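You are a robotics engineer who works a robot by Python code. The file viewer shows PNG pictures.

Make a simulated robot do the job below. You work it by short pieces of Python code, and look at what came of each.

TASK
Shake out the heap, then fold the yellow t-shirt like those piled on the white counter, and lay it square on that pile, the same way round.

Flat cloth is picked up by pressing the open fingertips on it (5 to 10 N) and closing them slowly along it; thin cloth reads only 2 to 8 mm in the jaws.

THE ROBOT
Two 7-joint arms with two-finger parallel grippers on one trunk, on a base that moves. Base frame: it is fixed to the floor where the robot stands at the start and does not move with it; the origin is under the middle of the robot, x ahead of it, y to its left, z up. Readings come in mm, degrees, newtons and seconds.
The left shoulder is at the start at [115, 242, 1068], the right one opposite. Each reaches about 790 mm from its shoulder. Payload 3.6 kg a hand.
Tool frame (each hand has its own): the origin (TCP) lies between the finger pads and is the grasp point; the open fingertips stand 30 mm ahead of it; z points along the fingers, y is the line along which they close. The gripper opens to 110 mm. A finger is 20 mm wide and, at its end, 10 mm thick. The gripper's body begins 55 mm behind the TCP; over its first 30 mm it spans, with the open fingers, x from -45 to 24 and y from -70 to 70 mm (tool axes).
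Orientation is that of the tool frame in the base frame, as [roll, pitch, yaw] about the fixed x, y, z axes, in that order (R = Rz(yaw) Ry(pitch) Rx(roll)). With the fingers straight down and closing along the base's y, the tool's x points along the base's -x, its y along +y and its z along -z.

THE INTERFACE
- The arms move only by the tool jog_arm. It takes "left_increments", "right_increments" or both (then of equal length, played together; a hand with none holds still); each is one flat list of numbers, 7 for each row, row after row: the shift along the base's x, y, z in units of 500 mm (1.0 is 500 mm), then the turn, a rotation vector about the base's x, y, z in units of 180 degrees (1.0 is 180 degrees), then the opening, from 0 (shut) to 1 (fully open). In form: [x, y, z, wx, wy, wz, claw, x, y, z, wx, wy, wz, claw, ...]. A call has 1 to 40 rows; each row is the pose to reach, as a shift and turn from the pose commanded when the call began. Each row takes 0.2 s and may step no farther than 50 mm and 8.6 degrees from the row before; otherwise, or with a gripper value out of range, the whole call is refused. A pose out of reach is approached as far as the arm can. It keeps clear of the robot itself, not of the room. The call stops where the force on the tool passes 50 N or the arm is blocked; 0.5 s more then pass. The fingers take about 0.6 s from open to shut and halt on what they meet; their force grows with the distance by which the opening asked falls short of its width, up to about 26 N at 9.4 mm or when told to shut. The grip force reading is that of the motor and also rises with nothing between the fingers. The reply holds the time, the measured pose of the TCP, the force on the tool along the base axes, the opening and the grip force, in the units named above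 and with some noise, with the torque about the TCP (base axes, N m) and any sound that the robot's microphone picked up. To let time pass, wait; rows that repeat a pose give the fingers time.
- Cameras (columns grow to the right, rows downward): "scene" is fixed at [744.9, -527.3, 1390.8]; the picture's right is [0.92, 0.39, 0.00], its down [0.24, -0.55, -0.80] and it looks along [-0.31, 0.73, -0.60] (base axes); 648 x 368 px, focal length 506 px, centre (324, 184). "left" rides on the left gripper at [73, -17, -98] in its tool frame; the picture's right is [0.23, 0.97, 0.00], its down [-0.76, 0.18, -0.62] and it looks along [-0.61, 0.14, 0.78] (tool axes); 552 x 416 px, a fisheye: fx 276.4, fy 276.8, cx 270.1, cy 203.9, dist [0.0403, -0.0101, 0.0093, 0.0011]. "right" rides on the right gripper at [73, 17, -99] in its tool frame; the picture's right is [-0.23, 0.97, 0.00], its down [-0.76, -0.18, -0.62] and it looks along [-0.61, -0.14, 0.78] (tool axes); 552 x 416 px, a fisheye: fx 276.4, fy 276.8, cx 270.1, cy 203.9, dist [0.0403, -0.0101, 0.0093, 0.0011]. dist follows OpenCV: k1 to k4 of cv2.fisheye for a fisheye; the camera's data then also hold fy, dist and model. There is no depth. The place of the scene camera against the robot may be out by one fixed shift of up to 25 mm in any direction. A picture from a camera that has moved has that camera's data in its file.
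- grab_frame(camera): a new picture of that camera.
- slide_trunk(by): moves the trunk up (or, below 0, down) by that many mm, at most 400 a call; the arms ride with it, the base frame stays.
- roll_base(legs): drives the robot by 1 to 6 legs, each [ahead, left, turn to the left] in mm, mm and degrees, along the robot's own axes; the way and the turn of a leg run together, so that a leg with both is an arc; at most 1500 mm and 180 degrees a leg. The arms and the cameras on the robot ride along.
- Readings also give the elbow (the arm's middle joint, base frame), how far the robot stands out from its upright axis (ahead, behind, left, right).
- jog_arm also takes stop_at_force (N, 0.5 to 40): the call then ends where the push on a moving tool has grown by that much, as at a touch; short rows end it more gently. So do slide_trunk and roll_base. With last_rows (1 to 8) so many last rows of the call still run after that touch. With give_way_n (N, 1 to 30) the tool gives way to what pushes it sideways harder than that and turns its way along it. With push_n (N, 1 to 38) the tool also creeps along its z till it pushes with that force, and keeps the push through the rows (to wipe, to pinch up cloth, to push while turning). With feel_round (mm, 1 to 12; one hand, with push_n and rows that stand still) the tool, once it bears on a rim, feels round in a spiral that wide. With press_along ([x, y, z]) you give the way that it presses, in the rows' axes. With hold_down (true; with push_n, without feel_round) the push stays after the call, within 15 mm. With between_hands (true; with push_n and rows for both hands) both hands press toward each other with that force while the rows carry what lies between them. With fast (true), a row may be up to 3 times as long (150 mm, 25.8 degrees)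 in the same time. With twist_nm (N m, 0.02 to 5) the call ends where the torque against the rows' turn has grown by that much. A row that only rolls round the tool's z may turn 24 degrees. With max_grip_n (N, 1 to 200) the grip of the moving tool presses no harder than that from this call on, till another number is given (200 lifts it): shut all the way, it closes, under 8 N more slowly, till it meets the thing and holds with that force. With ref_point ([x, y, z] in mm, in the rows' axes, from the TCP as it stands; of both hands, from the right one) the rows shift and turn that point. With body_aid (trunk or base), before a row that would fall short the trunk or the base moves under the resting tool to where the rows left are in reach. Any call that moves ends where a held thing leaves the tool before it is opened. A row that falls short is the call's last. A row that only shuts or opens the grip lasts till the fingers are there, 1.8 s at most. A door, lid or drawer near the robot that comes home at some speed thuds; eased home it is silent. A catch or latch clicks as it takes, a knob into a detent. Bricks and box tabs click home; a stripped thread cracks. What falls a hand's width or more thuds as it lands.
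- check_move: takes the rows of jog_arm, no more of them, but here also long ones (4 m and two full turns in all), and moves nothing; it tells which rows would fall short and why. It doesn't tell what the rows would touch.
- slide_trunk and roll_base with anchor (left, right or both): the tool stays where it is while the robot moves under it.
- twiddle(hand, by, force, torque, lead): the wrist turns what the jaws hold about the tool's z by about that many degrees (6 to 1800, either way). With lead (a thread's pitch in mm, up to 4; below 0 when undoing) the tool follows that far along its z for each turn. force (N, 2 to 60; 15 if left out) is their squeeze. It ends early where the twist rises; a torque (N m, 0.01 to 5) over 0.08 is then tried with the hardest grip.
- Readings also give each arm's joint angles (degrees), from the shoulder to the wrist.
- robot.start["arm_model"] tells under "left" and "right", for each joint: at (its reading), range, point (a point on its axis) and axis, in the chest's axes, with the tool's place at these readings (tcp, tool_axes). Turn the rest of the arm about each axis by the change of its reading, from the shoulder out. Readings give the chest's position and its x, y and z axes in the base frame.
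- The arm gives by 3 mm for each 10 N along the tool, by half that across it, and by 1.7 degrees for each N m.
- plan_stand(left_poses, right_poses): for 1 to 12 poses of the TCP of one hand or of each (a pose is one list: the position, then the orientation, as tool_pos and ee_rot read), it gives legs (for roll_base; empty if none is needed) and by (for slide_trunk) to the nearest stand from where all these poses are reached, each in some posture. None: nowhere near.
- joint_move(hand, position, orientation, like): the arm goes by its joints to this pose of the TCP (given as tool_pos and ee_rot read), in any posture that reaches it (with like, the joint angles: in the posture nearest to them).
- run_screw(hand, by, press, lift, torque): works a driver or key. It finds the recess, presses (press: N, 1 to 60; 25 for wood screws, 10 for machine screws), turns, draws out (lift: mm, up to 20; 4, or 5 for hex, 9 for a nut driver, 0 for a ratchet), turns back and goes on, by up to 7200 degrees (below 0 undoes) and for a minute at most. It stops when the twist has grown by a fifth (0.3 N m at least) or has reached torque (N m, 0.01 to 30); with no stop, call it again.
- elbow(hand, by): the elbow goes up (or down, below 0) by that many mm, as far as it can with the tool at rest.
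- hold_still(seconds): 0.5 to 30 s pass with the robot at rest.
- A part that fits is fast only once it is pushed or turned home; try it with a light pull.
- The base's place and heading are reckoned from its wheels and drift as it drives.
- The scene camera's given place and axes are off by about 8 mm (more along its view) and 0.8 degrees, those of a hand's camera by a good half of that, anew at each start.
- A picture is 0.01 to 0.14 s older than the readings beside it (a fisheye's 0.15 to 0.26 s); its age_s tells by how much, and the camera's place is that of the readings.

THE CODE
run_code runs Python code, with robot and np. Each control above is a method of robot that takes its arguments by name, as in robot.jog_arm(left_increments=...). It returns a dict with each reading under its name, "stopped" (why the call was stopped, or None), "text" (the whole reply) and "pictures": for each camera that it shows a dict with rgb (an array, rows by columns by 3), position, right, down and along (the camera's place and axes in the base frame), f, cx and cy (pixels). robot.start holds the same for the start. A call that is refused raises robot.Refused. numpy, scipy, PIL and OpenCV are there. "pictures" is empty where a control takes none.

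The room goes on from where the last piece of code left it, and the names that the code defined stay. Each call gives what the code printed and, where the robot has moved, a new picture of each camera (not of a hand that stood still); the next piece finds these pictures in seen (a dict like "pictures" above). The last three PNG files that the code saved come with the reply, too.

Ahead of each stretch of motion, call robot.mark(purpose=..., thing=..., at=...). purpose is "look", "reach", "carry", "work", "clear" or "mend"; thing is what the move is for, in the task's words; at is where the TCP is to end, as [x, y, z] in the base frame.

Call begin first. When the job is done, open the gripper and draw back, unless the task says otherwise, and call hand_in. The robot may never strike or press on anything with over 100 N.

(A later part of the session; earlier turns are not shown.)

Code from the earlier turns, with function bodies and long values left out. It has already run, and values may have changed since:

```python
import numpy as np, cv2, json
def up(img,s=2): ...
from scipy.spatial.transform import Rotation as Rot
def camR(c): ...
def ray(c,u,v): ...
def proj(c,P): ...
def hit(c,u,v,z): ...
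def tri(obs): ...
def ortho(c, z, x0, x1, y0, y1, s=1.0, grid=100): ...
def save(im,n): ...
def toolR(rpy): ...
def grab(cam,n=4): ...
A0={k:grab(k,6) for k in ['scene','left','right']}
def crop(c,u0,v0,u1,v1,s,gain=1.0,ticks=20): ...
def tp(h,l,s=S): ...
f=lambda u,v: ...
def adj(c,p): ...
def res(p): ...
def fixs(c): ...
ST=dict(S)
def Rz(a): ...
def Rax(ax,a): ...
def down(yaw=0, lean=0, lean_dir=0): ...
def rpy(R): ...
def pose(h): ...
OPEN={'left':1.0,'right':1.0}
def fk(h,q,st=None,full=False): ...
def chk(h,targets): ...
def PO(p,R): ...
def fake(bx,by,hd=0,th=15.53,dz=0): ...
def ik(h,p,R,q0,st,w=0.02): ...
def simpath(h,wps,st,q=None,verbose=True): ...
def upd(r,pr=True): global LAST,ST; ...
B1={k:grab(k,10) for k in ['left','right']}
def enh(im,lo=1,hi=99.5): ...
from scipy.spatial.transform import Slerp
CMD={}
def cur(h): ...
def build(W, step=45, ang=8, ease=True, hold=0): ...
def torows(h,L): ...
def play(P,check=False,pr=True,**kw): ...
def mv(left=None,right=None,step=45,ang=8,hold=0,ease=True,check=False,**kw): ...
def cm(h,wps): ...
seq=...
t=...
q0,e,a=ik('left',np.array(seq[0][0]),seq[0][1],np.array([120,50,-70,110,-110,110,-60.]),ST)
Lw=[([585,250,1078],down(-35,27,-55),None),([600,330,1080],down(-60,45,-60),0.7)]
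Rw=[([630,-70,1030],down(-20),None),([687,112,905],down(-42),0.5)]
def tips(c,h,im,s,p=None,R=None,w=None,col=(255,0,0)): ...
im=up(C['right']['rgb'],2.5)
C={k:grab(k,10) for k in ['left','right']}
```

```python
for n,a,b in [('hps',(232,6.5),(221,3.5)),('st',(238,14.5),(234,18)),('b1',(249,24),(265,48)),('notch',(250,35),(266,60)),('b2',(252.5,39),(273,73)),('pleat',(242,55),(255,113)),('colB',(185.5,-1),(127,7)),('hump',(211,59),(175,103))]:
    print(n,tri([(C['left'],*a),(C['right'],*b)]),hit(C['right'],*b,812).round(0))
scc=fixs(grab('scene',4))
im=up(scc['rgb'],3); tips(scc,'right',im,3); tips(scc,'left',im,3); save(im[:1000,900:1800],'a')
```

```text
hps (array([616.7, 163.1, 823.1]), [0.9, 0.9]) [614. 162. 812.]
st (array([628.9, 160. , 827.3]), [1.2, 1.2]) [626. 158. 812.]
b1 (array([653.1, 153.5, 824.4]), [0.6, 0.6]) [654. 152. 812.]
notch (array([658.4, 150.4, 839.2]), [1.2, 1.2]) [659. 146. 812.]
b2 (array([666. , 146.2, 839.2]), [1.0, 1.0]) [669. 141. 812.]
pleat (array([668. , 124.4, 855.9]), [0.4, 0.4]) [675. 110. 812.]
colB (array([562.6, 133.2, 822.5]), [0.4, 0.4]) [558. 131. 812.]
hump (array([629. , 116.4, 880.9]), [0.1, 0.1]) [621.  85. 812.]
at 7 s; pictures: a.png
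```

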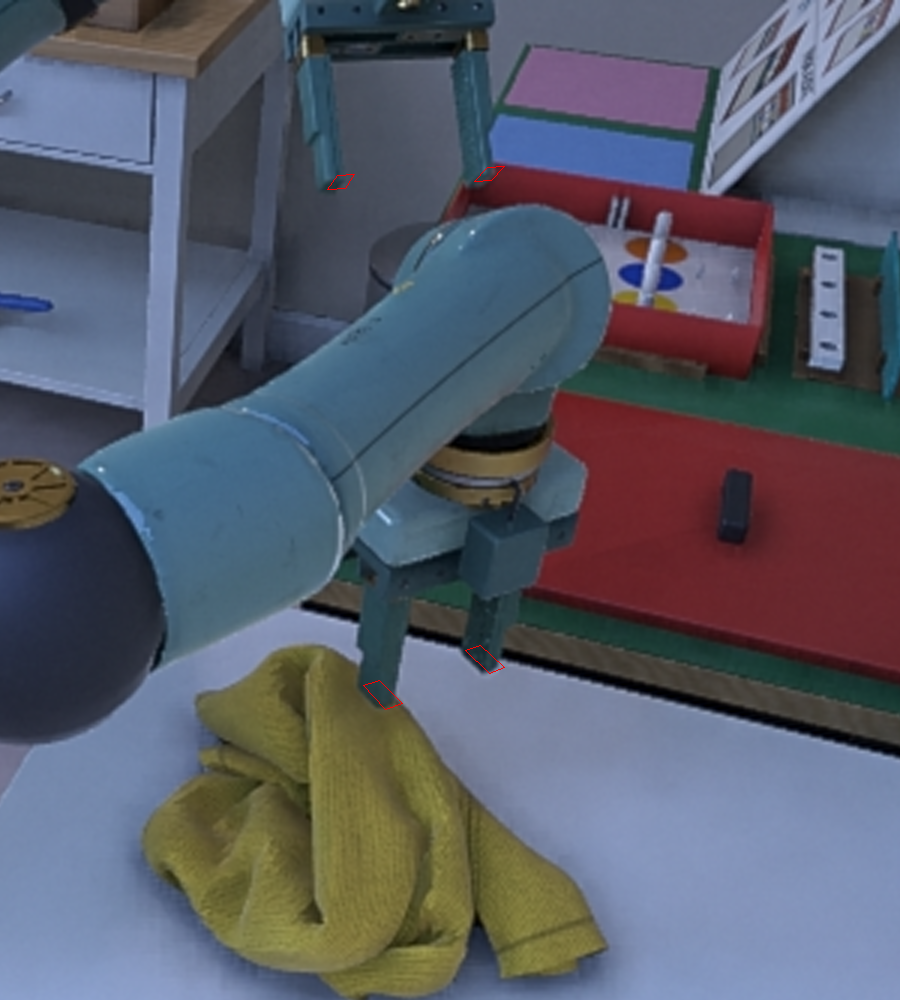

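```python
robot.mark(purpose='reach',thing='yellow t-shirt',at=[650,156,842])
mv(right=[([660,148,912],down(-24),0.5),([650,156,885],down(-15),0.5),([650,156,858],down(-15),0.5)],step=35)
r=mv(right=[([650,156,822],None,None)],step=6,ease=False,stop_at_force=5)
```

```text
t 8.4 stopped: None
  left [599.3, 330.0, 1080.5] [-179.9, 45.1, 120.2] F [-0.4, -0.1, 0.2] w 76.3 0.1 q [118.0, 93.0, -73.0, 117.0, 155.0, -93.0, -2.0] elb [292.0, 536.0, 1079.0]
  right [649.5, 156.2, 858.7] [-179.7, 0.1, 164.7] F [-0.3, 0.2, 0.2] w 55.0 0.1 q [107.0, -21.0, -96.0, 58.0, -118.0, 103.0, -118.0] elb [567.0, -120.0, 1071.0]
   right joints allow a turn about the tool's z of: [300.0, -50.0] | robot x, y, heading: [167.3, -22.0, -0.1] | chest position: [266.8, -18.9, 1072.9]
t 10.3 stopped: stopped in row 7 (right hand): the force on the tool changed by as much as was asked; the commanded pose now lies on the row's line, as far along as the tool got
  left [599.0, 329.8, 1080.6] [-179.9, 45.1, 120.2] F [-0.5, 0.0, 0.1] w 76.3 0.1 q [118.0, 93.0, -73.0, 117.0, 155.0, -93.0, -2.0] elb [292.0, 536.0, 1079.0]
  right [649.9, 155.9, 835.8] [-179.6, 0.1, 165.2] F [0.1, 0.0, 2.2] w 55.0 0.0 q [103.0, -21.0, -96.0, 57.0, -121.0, 102.0, -118.0] elb [565.0, -119.0, 1054.0]
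   right joints allow a turn about the tool's z of: [300.0, -60.0] | robot x, y, heading: [167.3, -22.0, -0.1] | chest position: [266.3, -19.1, 1073.3] | stopped in row 7 (right hand): the force on the tool changed by as much as was asked; the commanded pose now lies on the row's line, as far along as the tool got
at 10 s; pictures: scene, right
```

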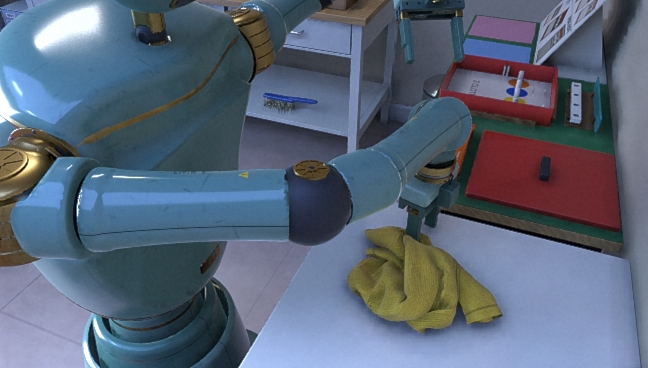

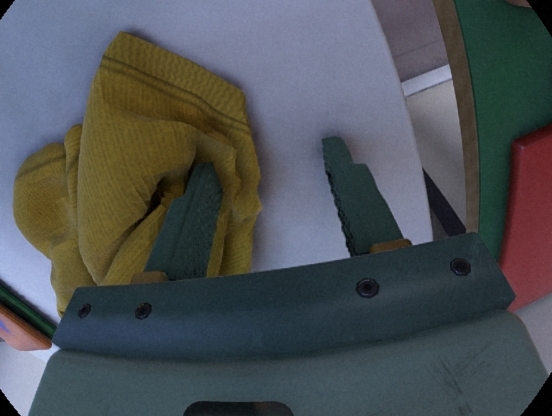

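```python
def pinch(hands,n=6,push=7,pre=2,shift=None):
    P={}
    for h in hands:
        p,R=pose(h); CMD.pop(h,None); g=OPEN[h]; s=np.zeros(3) if not shift or h not in shift else np.array(shift[h],float)
        P[h]=[(p,R,g)]*pre+[(p+s*(i+1)/n,R,g*(1-(i+1)/n)) for i in range(n)]+[(p+s,R,0)]*2
    r=play(P,push_n=push)
    for h in hands: CMD.pop(h,None)
    return r
robot.mark(purpose='work',thing='yellow t-shirt',at=[650,156,834])
pinch(['right'])
```

```text
t 18.3 stopped: None
  left [599.0, 329.7, 1080.7] [-179.9, 45.1, 120.2] F [-0.4, 0.0, 0.0] w 76.3 0.0 q [118.0, 93.0, -73.0, 117.0, 155.0, -93.0, -2.0] elb [292.0, 536.0, 1079.0]
  right [649.9, 155.6, 835.1] [-179.8, 0.1, 164.9] F [0.2, -1.7, 6.9] w 5.3 2.7 q [103.0, -21.0, -96.0, 57.0, -121.0, 102.0, -118.0] elb [566.0, -120.0, 1053.0]
   right joints allow a turn about the tool's z of: [300.0, -60.0] | robot x, y, heading: [167.3, -22.0, -0.1] | chest position: [266.2, -19.2, 1073.4]
at 18 s; pictures: scene, right
```

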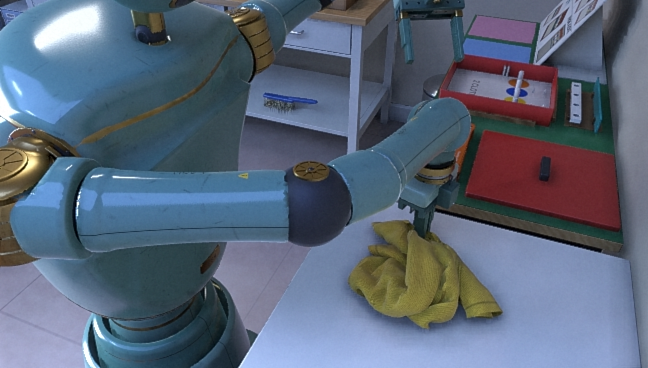

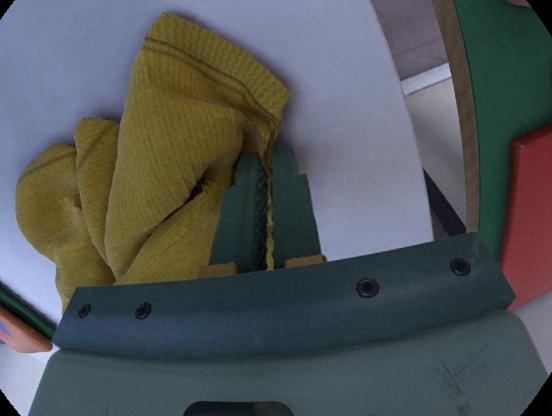

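```python
Rw=[([648,140,920],down(-20),0),([640,50,1130],down(-60,18,15),0),([640,-50,1320],down(-90,35,15),0)]
mv(right=Rw,check=True)
robot.mark(purpose='work',thing='yellow t-shirt',at=[640,-50,1320])
mv(right=Rw,step=40)
```

```text
14 rows: every row is in reach
t 22.4 stopped: None
  left [599.4, 329.9, 1080.4] [-179.9, 45.1, 120.2] F [-0.3, 0.2, 0.1] w 76.3 0.0 q [118.0, 93.0, -73.0, 117.0, 155.0, -93.0, -2.0] elb [292.0, 536.0, 1080.0]
  right [639.7, -49.8, 1317.0] [145.9, -8.2, 92.9] F [-0.3, -0.5, -0.6] w 3.5 25.9 q [154.0, 14.0, -74.0, 76.0, -126.0, 132.0, -69.0] elb [487.0, -309.0, 1304.0]
   right joints allow a turn about the tool's z of: [260.0, -110.0] | robot x, y, heading: [167.3, -22.0, -0.1] | chest position: [266.5, -19.0, 1073.7]
at 22 s; pictures: scene, right
```

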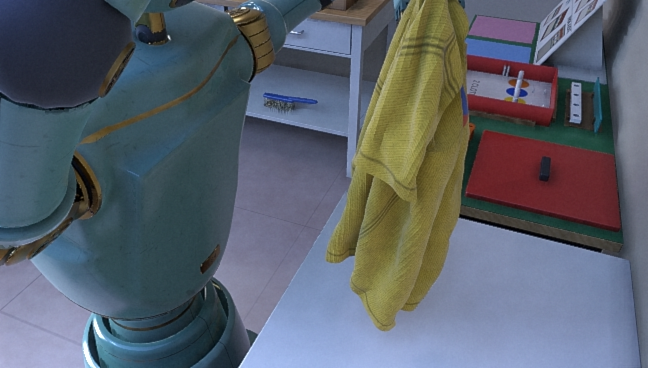

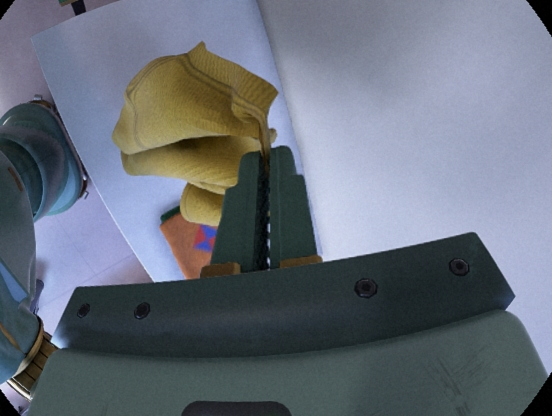

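```python
def look(n=4,cams=('scene','left','right')):
    C={k:grab(k,n) for k in cams}
    if 'scene' in C: C['scene']=fixs(C['scene'])
    return C
C=look(6)
save(enh(crop(C['left'],60,60,400,330,4)),'a')
save(enh(crop(C['right'],100,30,300,235,5)),'b')
save(enh(crop(C['scene'],310,0,490,340,3)),'c')
```

```text
at 24 s; pictures: a.png, b.png, c.png
```

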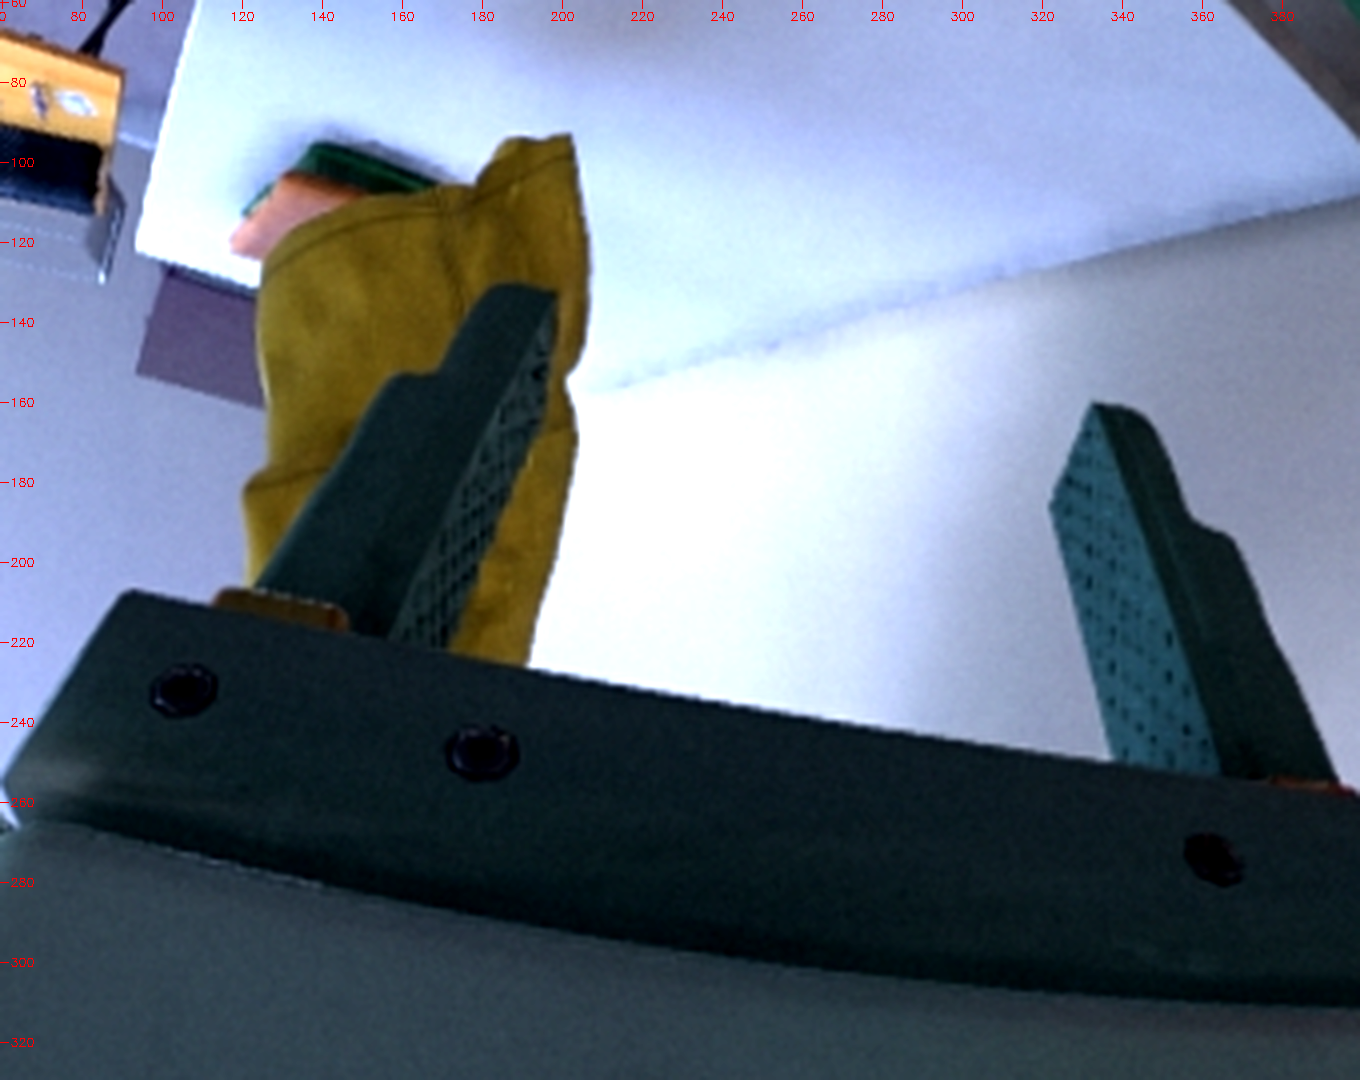

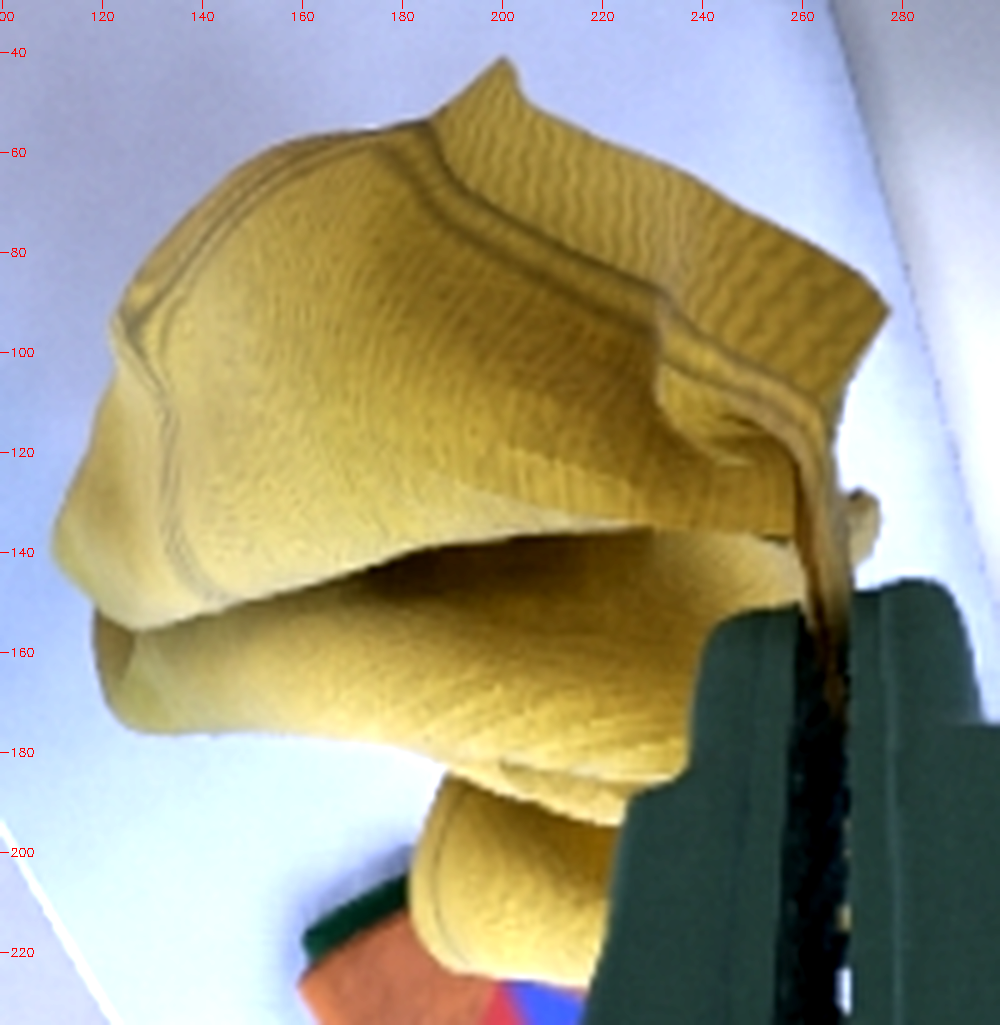

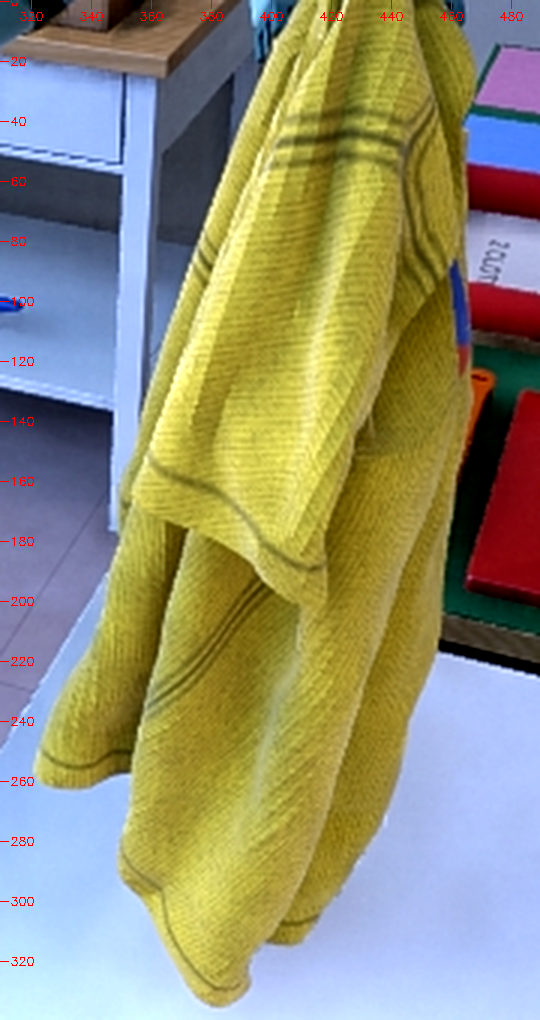

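```python
c=C['right']; p,R=pose('right'); print('tip',p+R@[0,0,30],'cam',c['position'])
for n,uv in [('hpsA',(277,92)),('hpsB',(200,41)),('stB',(185,54)),('mid',(150,63)),('tipB',(125,97)),('arm',(142,150)),('slv',(110,137))]:
    d=ray(c,*uv); print(n,[ (c['position']+d*t).round(0).tolist() for t in(150,190,230,270,310,350)])
print('arm seam scene',[hit(C['scene'],378,88,z).round(0).tolist() for z in(1050,1100,1150,1200)])
print('slvB left',[(C['left']['position']+ray(C['left'],121,181)*t).round(0).tolist() for t in(380,420,460,500)])
print('slvB scene',[hit(C['scene'],350,167,z).round(0).tolist() for z in(950,1000,1050,1100)])
print(tri([(C['left'],121,181),(C['scene'],350,167)]))
print('hem',tri([(C['left'],202,93),(C['scene'],408,314)]),tri([(C['left'],126,125),(C['scene'],322,258)]))
```

```text
tip [ 656.31837156  -45.41044539 1292.41216689] cam [ 595.9    6.8 1418.4]
hpsA [[673.0, -11.0, 1291.0], [694.0, -16.0, 1257.0], [714.0, -21.0, 1223.0], [735.0, -25.0, 1189.0], [756.0, -30.0, 1155.0], [776.0, -35.0, 1121.0]]
hpsB [[646.0, 26.0, 1278.0], [659.0, 31.0, 1241.0], [673.0, 36.0, 1204.0], [686.0, 42.0, 1166.0], [699.0, 47.0, 1129.0], [713.0, 52.0, 1092.0]]
stB [[637.0, 22.0, 1275.0], [648.0, 26.0, 1237.0], [659.0, 31.0, 1199.0], [670.0, 35.0, 1160.0], [681.0, 39.0, 1122.0], [692.0, 43.0, 1084.0]]
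mid [[620.0, 24.0, 1271.0], [626.0, 29.0, 1232.0], [632.0, 33.0, 1193.0], [639.0, 38.0, 1154.0], [645.0, 43.0, 1114.0], [651.0, 47.0, 1075.0]]
tipB [[602.0, 13.0, 1269.0], [604.0, 14.0, 1229.0], [606.0, 16.0, 1189.0], [607.0, 18.0, 1149.0], [609.0, 19.0, 1109.0], [611.0, 21.0, 1069.0]]
arm [[600.0, -16.0, 1270.0], [601.0, -22.0, 1231.0], [602.0, -28.0, 1191.0], [603.0, -34.0, 1152.0], [604.0, -40.0, 1112.0], [605.0, -46.0, 1072.0]]
slv [[587.0, -3.0, 1269.0], [585.0, -5.0, 1229.0], [583.0, -8.0, 1189.0], [581.0, -10.0, 1149.0], [578.0, -13.0, 1110.0], [576.0, -15.0, 1070.0]]
arm seam scene [[545.0, 184.0, 1050.0], [573.0, 83.0, 1100.0], [602.0, -19.0, 1150.0], [630.0, -121.0, 1200.0]]
slvB left [[571.0, 51.0, 1060.0], [576.0, 12.0, 1056.0], [581.0, -28.0, 1052.0], [586.0, -67.0, 1048.0]]
slvB scene [[531.0, 102.0, 950.0], [555.0, 33.0, 1000.0], [579.0, -37.0, 1050.0], [602.0, -106.0, 1100.0]]
(array([ 580.7,  -38.7, 1051.3]), [1.4, 1.4])
hem (array([681.6, -52.5, 844.9]), [6.5, 6.5]) (array([568.3, -93.2, 944.2]), [3.0, 3.0])
at 24 s; pictures: none, as the robot has not moved
```

```python
def Rzx(z,x):
    z=np.array(z,float);z/=np.linalg.norm(z);x=np.array(x,float);x-=z*(x@z);x/=np.linalg.norm(x)
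    return np.array([x,np.cross(z,x),z]).T
Rg=Rzx([0.15,-1,-0.1],[-0.55,0,-0.83])
Lw=[([600,240,1130],Rzx([0.35,-1,-0.45],[-0.45,0.2,-0.83]),0.6),([603,160,1170],Rg,0.55)]
mv(left=Lw,check=True)
print(cm('left',[(w[0],w[1]) for w in Lw]+[([620,25,1155],Rg),([650,110,1250],down(-90,45,-30)),([620,110,1250],down(-90,35,0))]))
```

```text
8 rows: every row is in reach
every row is in reach
at 24 s; pictures: scene
```

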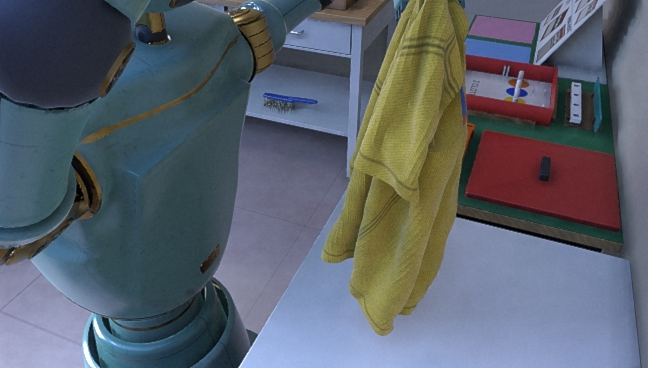

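```python
robot.mark(purpose='reach',thing='yellow t-shirt',at=[603,160,1170])
mv(left=Lw)
C=look(6)
save(enh(crop(C['left'],100,0,420,260,4)),'a')
save(enh(crop(C['right'],60,0,300,235,4)),'b')
```

```text
t 26.3 stopped: None
  left [602.9, 159.8, 1171.0] [-100.6, 56.1, 179.8] F [-0.4, 0.3, 0.0] w 61.8 0.0 q [77.0, 71.0, -31.0, 123.0, 160.0, -56.0, 12.0] elb [396.0, 514.0, 1036.0]
  right [640.1, -49.6, 1316.9] [145.8, -8.5, 92.7] F [-0.1, -0.4, -0.7] w 3.5 26.5 q [154.0, 14.0, -73.0, 76.0, -126.0, 132.0, -68.0] elb [488.0, -309.0, 1304.0]
   left joints allow a turn about the tool's z of: [270.0, -160.0] | robot x, y, heading: [167.3, -22.0, -0.1] | chest position: [266.9, -18.9, 1073.1]
at 27 s; pictures: scene, left, a.png, b.png
```

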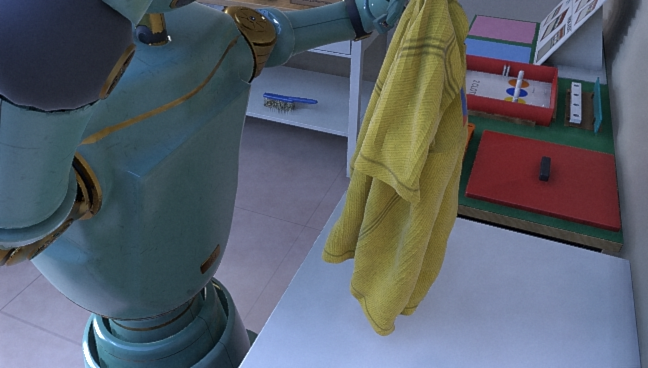

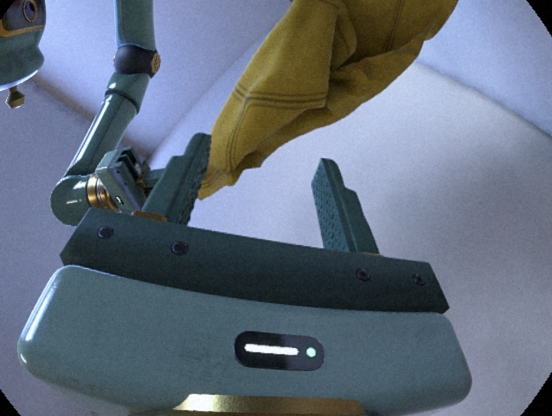

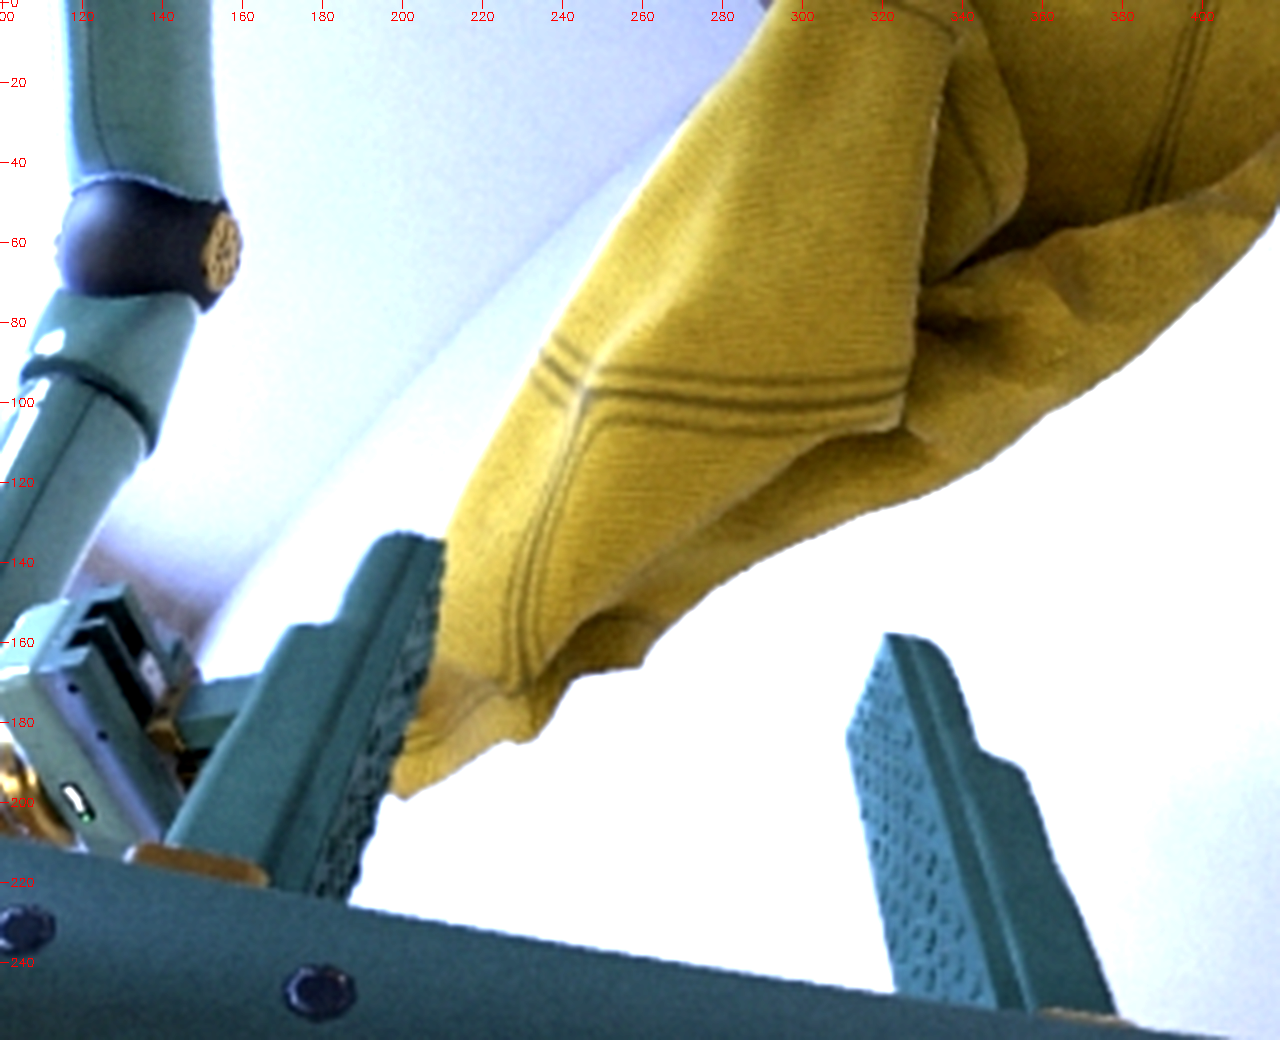

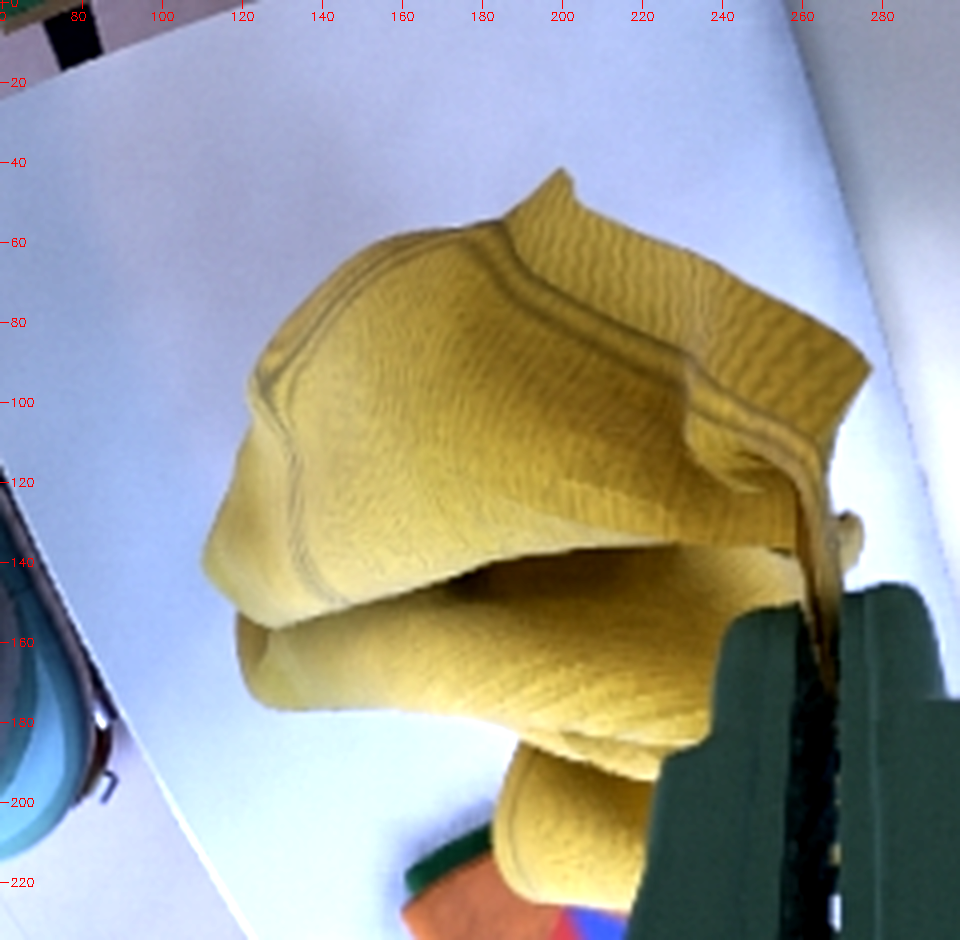

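```python
for n,a,b in [('tipB',(245,98),(124,97)),('stB',(229,173),(185,54)),('hpsB',(231,185),(200,41)),('hpsA',(200,199),(277,92)),('mid',(232,140),(150,61)),('armback',(233,91),(133,130))]:
    print(n,tri([(C['left'],*a),(C['right'],*b)]))
for n,a in [('armfront',(324,99)),('fneck',(259,166)),('fold',(280,128))]:
    d=ray(C['left'],*a); print(n,[(C['left']['position']+d*t).round(0).tolist() for t in(200,230,260,290,320)])
```

```text
tipB (array([ 606. ,   18.2, 1169.8]), [0.0, 0.0])
stB (array([ 647.5,   25.9, 1234.9]), [2.0, 2.0])
hpsB (array([ 657. ,   29.9, 1242.8]), [2.3, 2.3])
hpsA (array([ 663.6,  -10.7, 1302.9]), [2.4, 2.4])
mid (array([ 626.4,   31.7, 1205.1]), [5.3, 5.3])
armback (array([ 601.7,  -10.3, 1177.3]), [0.5, 0.5])
armfront [[628.0, 77.0, 1122.0], [642.0, 51.0, 1121.0], [656.0, 24.0, 1119.0], [670.0, -2.0, 1118.0], [684.0, -28.0, 1117.0]]
fneck [[628.0, 87.0, 1188.0], [642.0, 62.0, 1196.0], [656.0, 37.0, 1205.0], [670.0, 12.0, 1214.0], [685.0, -13.0, 1222.0]]
fold [[622.0, 77.0, 1159.0], [635.0, 50.0, 1163.0], [649.0, 24.0, 1167.0], [662.0, -3.0, 1172.0], [675.0, -30.0, 1176.0]]
at 27 s; pictures: none, as the robot has not moved
```

```python
Rg=Rzx([0.48,-0.84,-0.22],[-0.53,-0.1,-0.84]); z=Rg[:,2]; G=np.array([616,24,1187.])
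Lw=[(G-z*65,Rg,0.68),(G-z*2,Rg,0.68)]
mv(left=Lw,check=True)
robot.mark(purpose='reach',thing='yellow t-shirt',at=(G-z*2).tolist())
mv(left=Lw,step=28,ang=6)
```

```text
6 rows: every row is in reach
t 29.2 stopped: None
  left [614.8, 25.5, 1188.0] [-113.6, 56.7, -170.2] F [-0.8, 0.1, 0.2] w 74.8 0.1 q [111.0, 50.0, -58.0, 134.0, 91.0, -54.0, 86.0] elb [500.0, 446.0, 1105.0]
  right [639.8, -49.8, 1316.1] [145.8, -8.5, 92.7] F [-0.2, -0.5, -0.4] w 3.5 26.5 q [153.0, 14.0, -73.0, 77.0, -126.0, 132.0, -68.0] elb [488.0, -309.0, 1303.0]
   left joints allow a turn about the tool's z of: [250.0, -80.0] | robot x, y, heading: [167.3, -22.0, -0.1] | chest position: [266.7, -19.1, 1073.1]
at 29 s; pictures: scene, left
```

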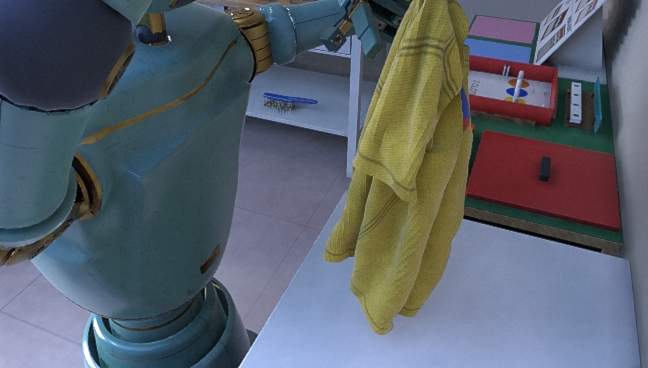

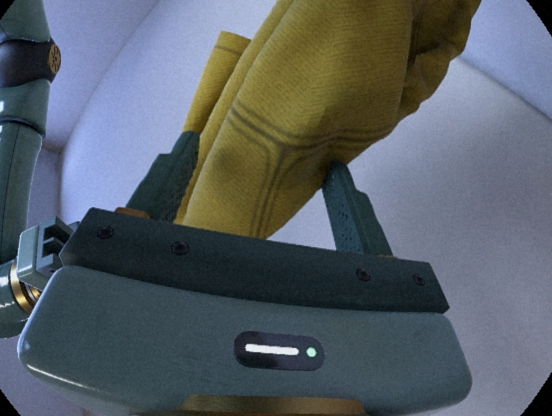

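```python
robot.mark(purpose='work',thing='yellow t-shirt',at=G.tolist())
p,R=cur('left')
play({'left':[(p+R[:,2]*min(i+1,3),R,g) for i,g in enumerate([.5,.33,.16,0,0])]})
```

```text
t 40.7 stopped: None
  left [616.1, 23.3, 1187.0] [-113.8, 56.9, -170.4] F [-0.7, -0.2, 0.1] w 3.1 4.1 q [111.0, 49.0, -58.0, 134.0, 90.0, -54.0, 86.0] elb [502.0, 444.0, 1105.0]
  right [639.9, -49.9, 1316.0] [145.8, -8.5, 92.7] F [-0.2, -0.5, -0.4] w 3.5 26.0 q [153.0, 14.0, -73.0, 77.0, -126.0, 132.0, -68.0] elb [488.0, -309.0, 1303.0]
   left joints allow a turn about the tool's z of: [250.0, -80.0] | robot x, y, heading: [167.3, -22.0, -0.1] | chest position: [266.7, -19.1, 1073.1]
at 41 s; pictures: scene, left
```

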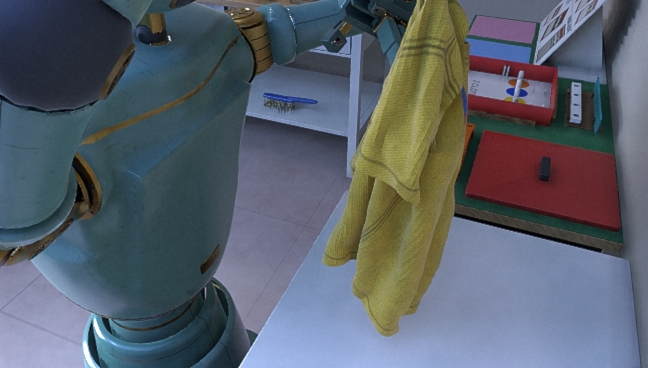

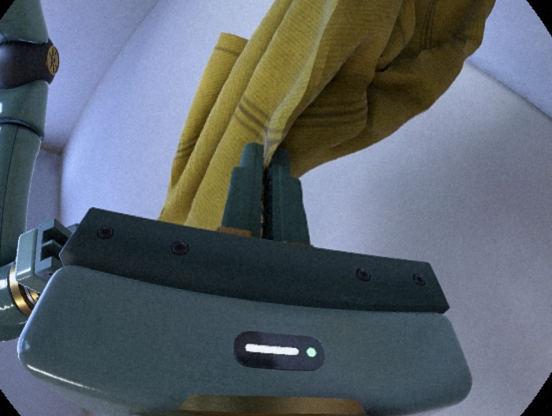

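```python
Rh=down(-90,30,0)
Rm=Slerp([0,1],Rot.from_matrix([cur('left')[1],Rh]))(.5).as_matrix()
Lw=[([620,68,1232],Rm,0),([620,72,1290],Rh,0)]
Rw=[([630,-80,1305],down(-90,32,8),0),([620,-110,1290],Rh,0)]
P=build({'left':Lw,'right':Rw},30,7)
print([round(float(np.linalg.norm(a[0]+a[1][:,2]*20-b[0]-b[1][:,2]*20))) for a,b in zip(P['left'],P['right'])])
play(P,check=True)
```

```text
[132, 133, 136, 139, 143, 147, 150, 153, 155, 158, 161, 165, 169, 174, 179, 182]
16 rows: every row is in reach
at 41 s; pictures: scene
```

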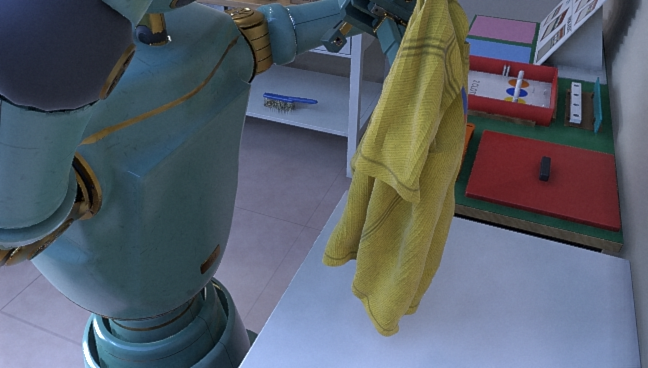

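```python
robot.mark(purpose='work',thing='yellow t-shirt',at=[620,72,1290])
play(P)
```

```text
t 44.3 stopped: None
  left [618.9, 70.2, 1291.2] [150.0, 0.1, 90.0] F [0.1, -5.1, -0.3] w 3.1 4.1 q [157.0, 22.0, -81.0, 86.0, 163.0, -138.0, 31.0] elb [465.0, 312.0, 1308.0]
  right [619.3, -109.4, 1290.1] [149.9, -0.2, 90.2] F [-0.3, 5.2, 0.0] w 3.5 26.4 q [157.0, 22.0, -80.0, 86.0, -123.0, 139.0, -74.0] elb [468.0, -353.0, 1307.0]
   left joints allow a turn about the tool's z of: [210.0, -150.0] | right joints allow a turn about the tool's z of: [260.0, -100.0] | robot x, y, heading: [167.3, -22.0, -0.1] | chest position: [266.6, -19.3, 1073.3]
at 44 s; pictures: scene, right, left
```

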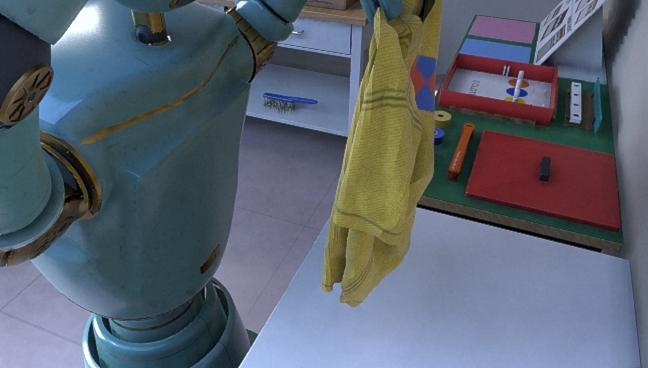

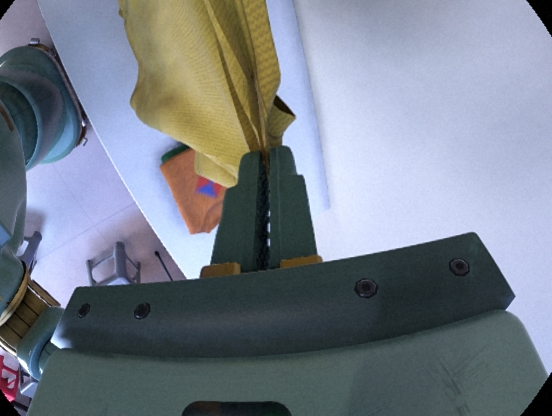

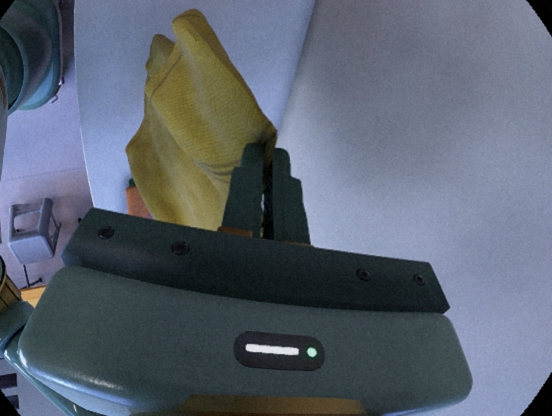

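```python
C=look(6)
save(enh(crop(C['left'],100,0,320,240,4)),'a')
save(enh(crop(C['right'],100,0,320,240,4)),'b')
save(enh(crop(C['scene'],300,0,460,320,3)),'c')
print(ST['left_grasp_force'],LAST['text'])
for uv in[(352,306),(328,291),(405,258)]: print(uv,[hit(C['scene'],*uv,z).round(0).tolist() for z in(830,860,890,920,950)])
for uv in[(192,10),(160,35),(126,150)]: print(uv,[hit(C['left'],*uv,z).round(0).tolist() for z in(830,860,890,950,1050,1100)])
for uv in[(131,103),(197,176),(230,187),(296,116)]: print(uv,[hit(C['right'],*uv,z).round(0).tolist() for z in(830,860,890,950,1050,1100)])
```

```text
4.1 time: 44.3
left_tool_pos: [618.9, 70.2, 1291.2]
left_ee_rot: [150.0, 0.1, 90.0]
left_ft_force: [0.1, -5.1, -0.3]
left_ft_torque: [-0.14, 0.01, -0.1]
left_grip_width: 3.1
left_grasp_force: 4.1
left_joint angles: [157.4, 21.7, -80.6, 85.5, 162.8, -138.4, 31.3]
left_elbow: [465.1, 312.1, 1307.9]
right_tool_pos: [619.3, -109.4, 1290.1]
right_ee_rot: [149.9, -0.2, 90.2]
right_ft_force: [-0.3, 5.2, 0.0]
right_ft_torque: [0.14, 0.01, 0.1]
right_grip_width: 3.5
right_grasp_force: 26.4
right_joint angles: [157.3, 22.5, -80.5, 86.4, -123.0, 138.6, -73.8]
right_elbow: [468.0, -353.0, 1307.0]
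left joints allow a turn about the tool's z of: [210.0, -150.0]
right joints allow a turn about the tool's z of: [260.0, -100.0]
trunk travel left (down, up): [-187.0, 576.0]
robot x, y, heading: [167.3, -22.0, -0.1]
stands out: [480.0, 310.0, 400.0, 410.0]
chest position: [266.6, -19.3, 1073.3]
chest axes: [[0.9635, 0.0054, -0.2677], [-0.0055, 1.0, 0.0002], [0.2677, 0.0013, 0.9635]]
(352, 306) [[597.0, -59.0, 830.0], [604.0, -83.0, 860.0], [612.0, -107.0, 890.0], [620.0, -131.0, 920.0], [627.0, -156.0, 950.0]]
(328, 291) [[555.0, -46.0, 830.0], [565.0, -71.0, 860.0], [574.0, -96.0, 890.0], [584.0, -120.0, 920.0], [594.0, -145.0, 950.0]]
(405, 258) [[641.0, 63.0, 830.0], [646.0, 33.0, 860.0], [652.0, 2.0, 890.0], [657.0, -29.0, 920.0], [662.0, -60.0, 950.0]]
(192, 10) [[703.0, 127.0, 830.0], [695.0, 128.0, 860.0], [686.0, 129.0, 890.0], [670.0, 131.0, 950.0], [642.0, 134.0, 1050.0], [628.0, 135.0, 1100.0]]
(160, 35) [[649.0, 76.0, 830.0], [644.0, 80.0, 860.0], [639.0, 84.0, 890.0], [628.0, 91.0, 950.0], [611.0, 104.0, 1050.0], [602.0, 110.0, 1100.0]]
(126, 150) [[588.0, -159.0, 830.0], [586.0, -142.0, 860.0], [584.0, -125.0, 890.0], [580.0, -91.0, 950.0], [574.0, -35.0, 1050.0], [571.0, -7.0, 1100.0]]
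(131, 103) [[576.0, -109.0, 830.0], [576.0, -105.0, 860.0], [577.0, -101.0, 890.0], [578.0, -93.0, 950.0], [579.0, -80.0, 1050.0], [580.0, -74.0, 1100.0]]
(197, 176) [[638.0, -313.0, 830.0], [635.0, -298.0, 860.0], [632.0, -283.0, 890.0], [626.0, -253.0, 950.0], [617.0, -203.0, 1050.0], [612.0, -179.0, 1100.0]]
(230, 187) [[699.0, -378.0, 830.0], [693.0, -359.0, 860.0], [686.0, -341.0, 890.0], [674.0, -304.0, 950.0], [653.0, -243.0, 1050.0], [643.0, -212.0, 1100.0]]
(296, 116) [[913.0, -281.0, 830.0], [895.0, -268.0, 860.0], [878.0, -254.0, 890.0], [842.0, -228.0, 950.0], [783.0, -184.0, 1050.0], [753.0, -162.0, 1100.0]]
at 45 s; pictures: a.png, b.png, c.png
```

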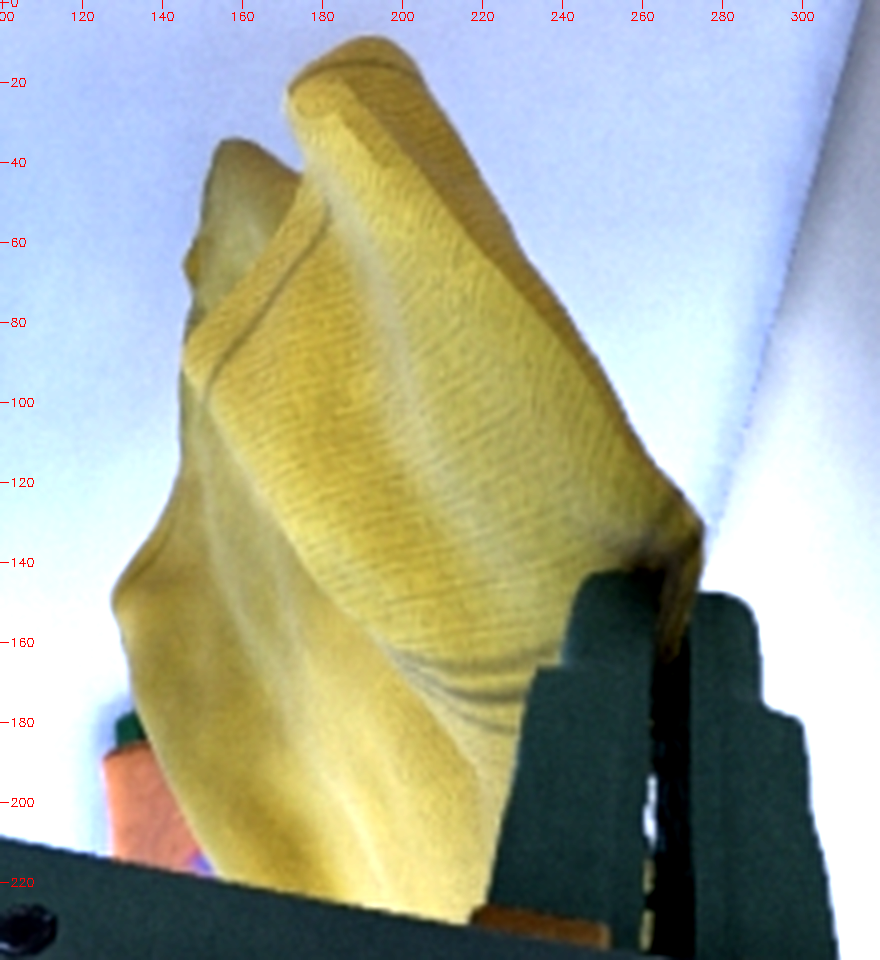

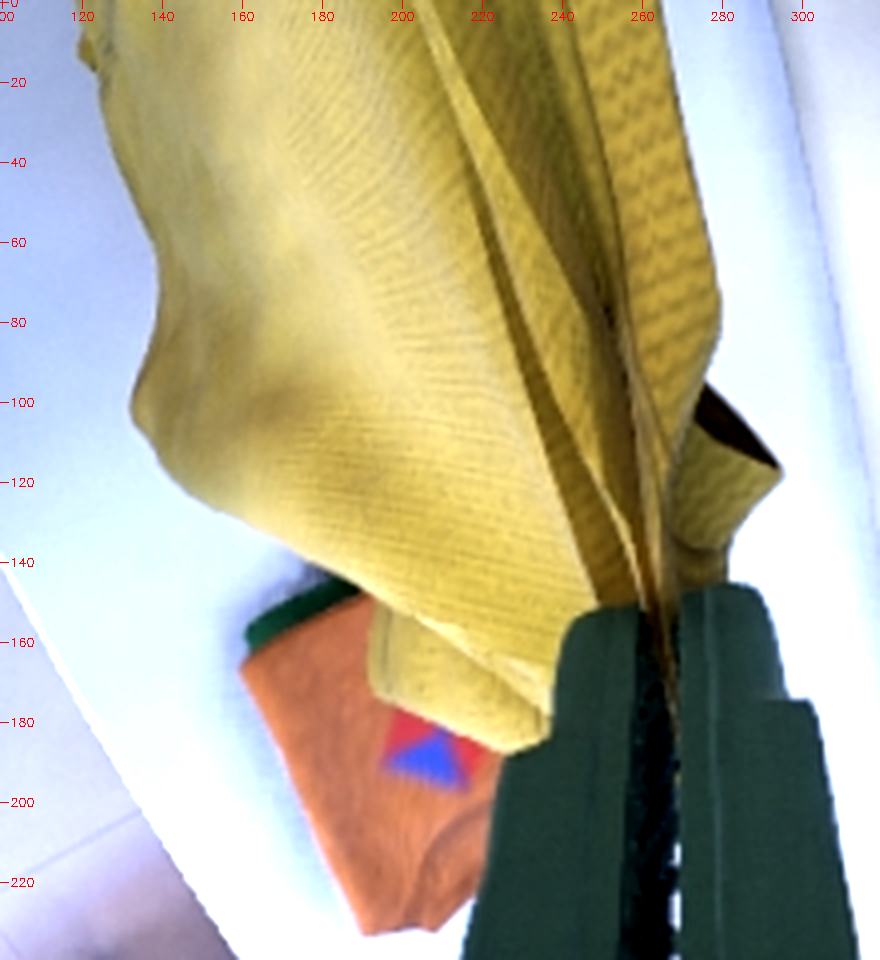

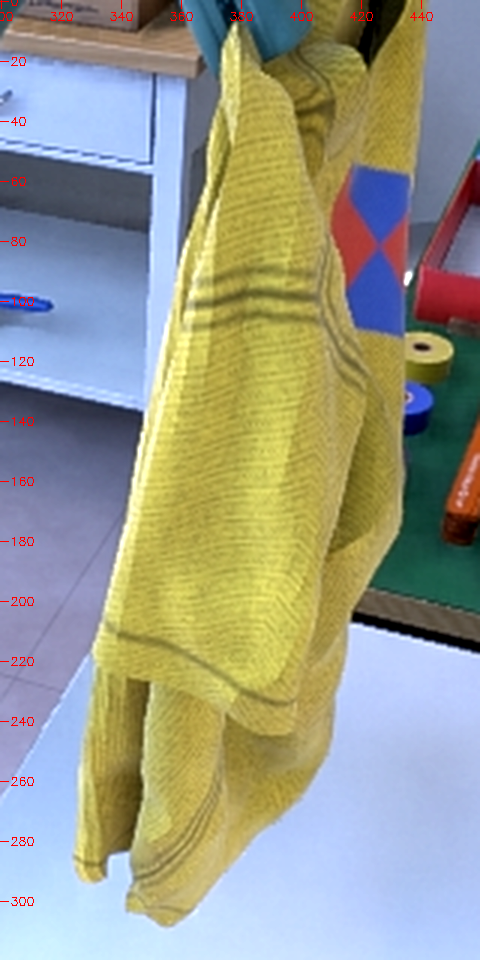

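```python
Rl=down(-90,38,-10)
Lw=[([625,55,1318],Rl,0)]
Rr1=Rzx([0.45,0.65,-0.6],[0,0.6,0.8])
Rw=[([600,-95,1222],Rr1,0)]
P=build({'left':Lw,'right':Rw},30,7)
print([round(float(np.linalg.norm(a[0]+a[1][:,2]*20-b[0]-b[1][:,2]*20))) for a,b in zip(P['left'],P['right'])])
play(P,check=True)
for z in([0.3,1,-0.2],[0.6,0.8,-0.2],[0,1,-0.3]):
  for x in([0,0,1],[.5,0,.8],[-.5,0,.8]):
    print(z,x,cm('right',[([600,-95,1222],Rr1),([590,-170,1130],Rzx(z,x)),([620,-40,1100],Rzx(z,x))]))
```

```text
[179, 173, 168, 165, 164, 164, 165, 166]
8 rows: every row is in reach
[0.3, 1, -0.2] [0, 0, 1] every row is in reach
[0.3, 1, -0.2] [0.5, 0, 0.8] every row is in reach
[0.3, 1, -0.2] [-0.5, 0, 0.8] every row is in reach
[0.6, 0.8, -0.2] [0, 0, 1] right hand would fall short: row 2, 3 (row 2: joint 4 at its end (1 is at the shoulder); short by 23.0 mm and 6.0 degrees; another posture of the arm reaches the last pose; with body_aid the robot looks for a place from which the rows are in reach)
[0.6, 0.8, -0.2] [0.5, 0, 0.8] right hand would fall short: row 2, 3 (row 2: joint 4 at its end (1 is at the shoulder); short by 21.0 mm and 9.0 degrees; another posture of the arm reaches the last pose; with body_aid the robot looks for a place from which the rows are in reach)
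[0.6, 0.8, -0.2] [-0.5, 0, 0.8] right hand would fall short: row 2, 3 (row 2: joint 4 at its end (1 is at the shoulder); short by 25.0 mm and 6.0 degrees; another posture of the arm reaches the last pose; with body_aid the robot looks for a place from which the rows are in reach)
[0, 1, -0.3] [0, 0, 1] every row is in reach
[0, 1, -0.3] [0.5, 0, 0.8] every row is in reach
[0, 1, -0.3] [-0.5, 0, 0.8] every row is in reach
at 45 s; pictures: scene
```

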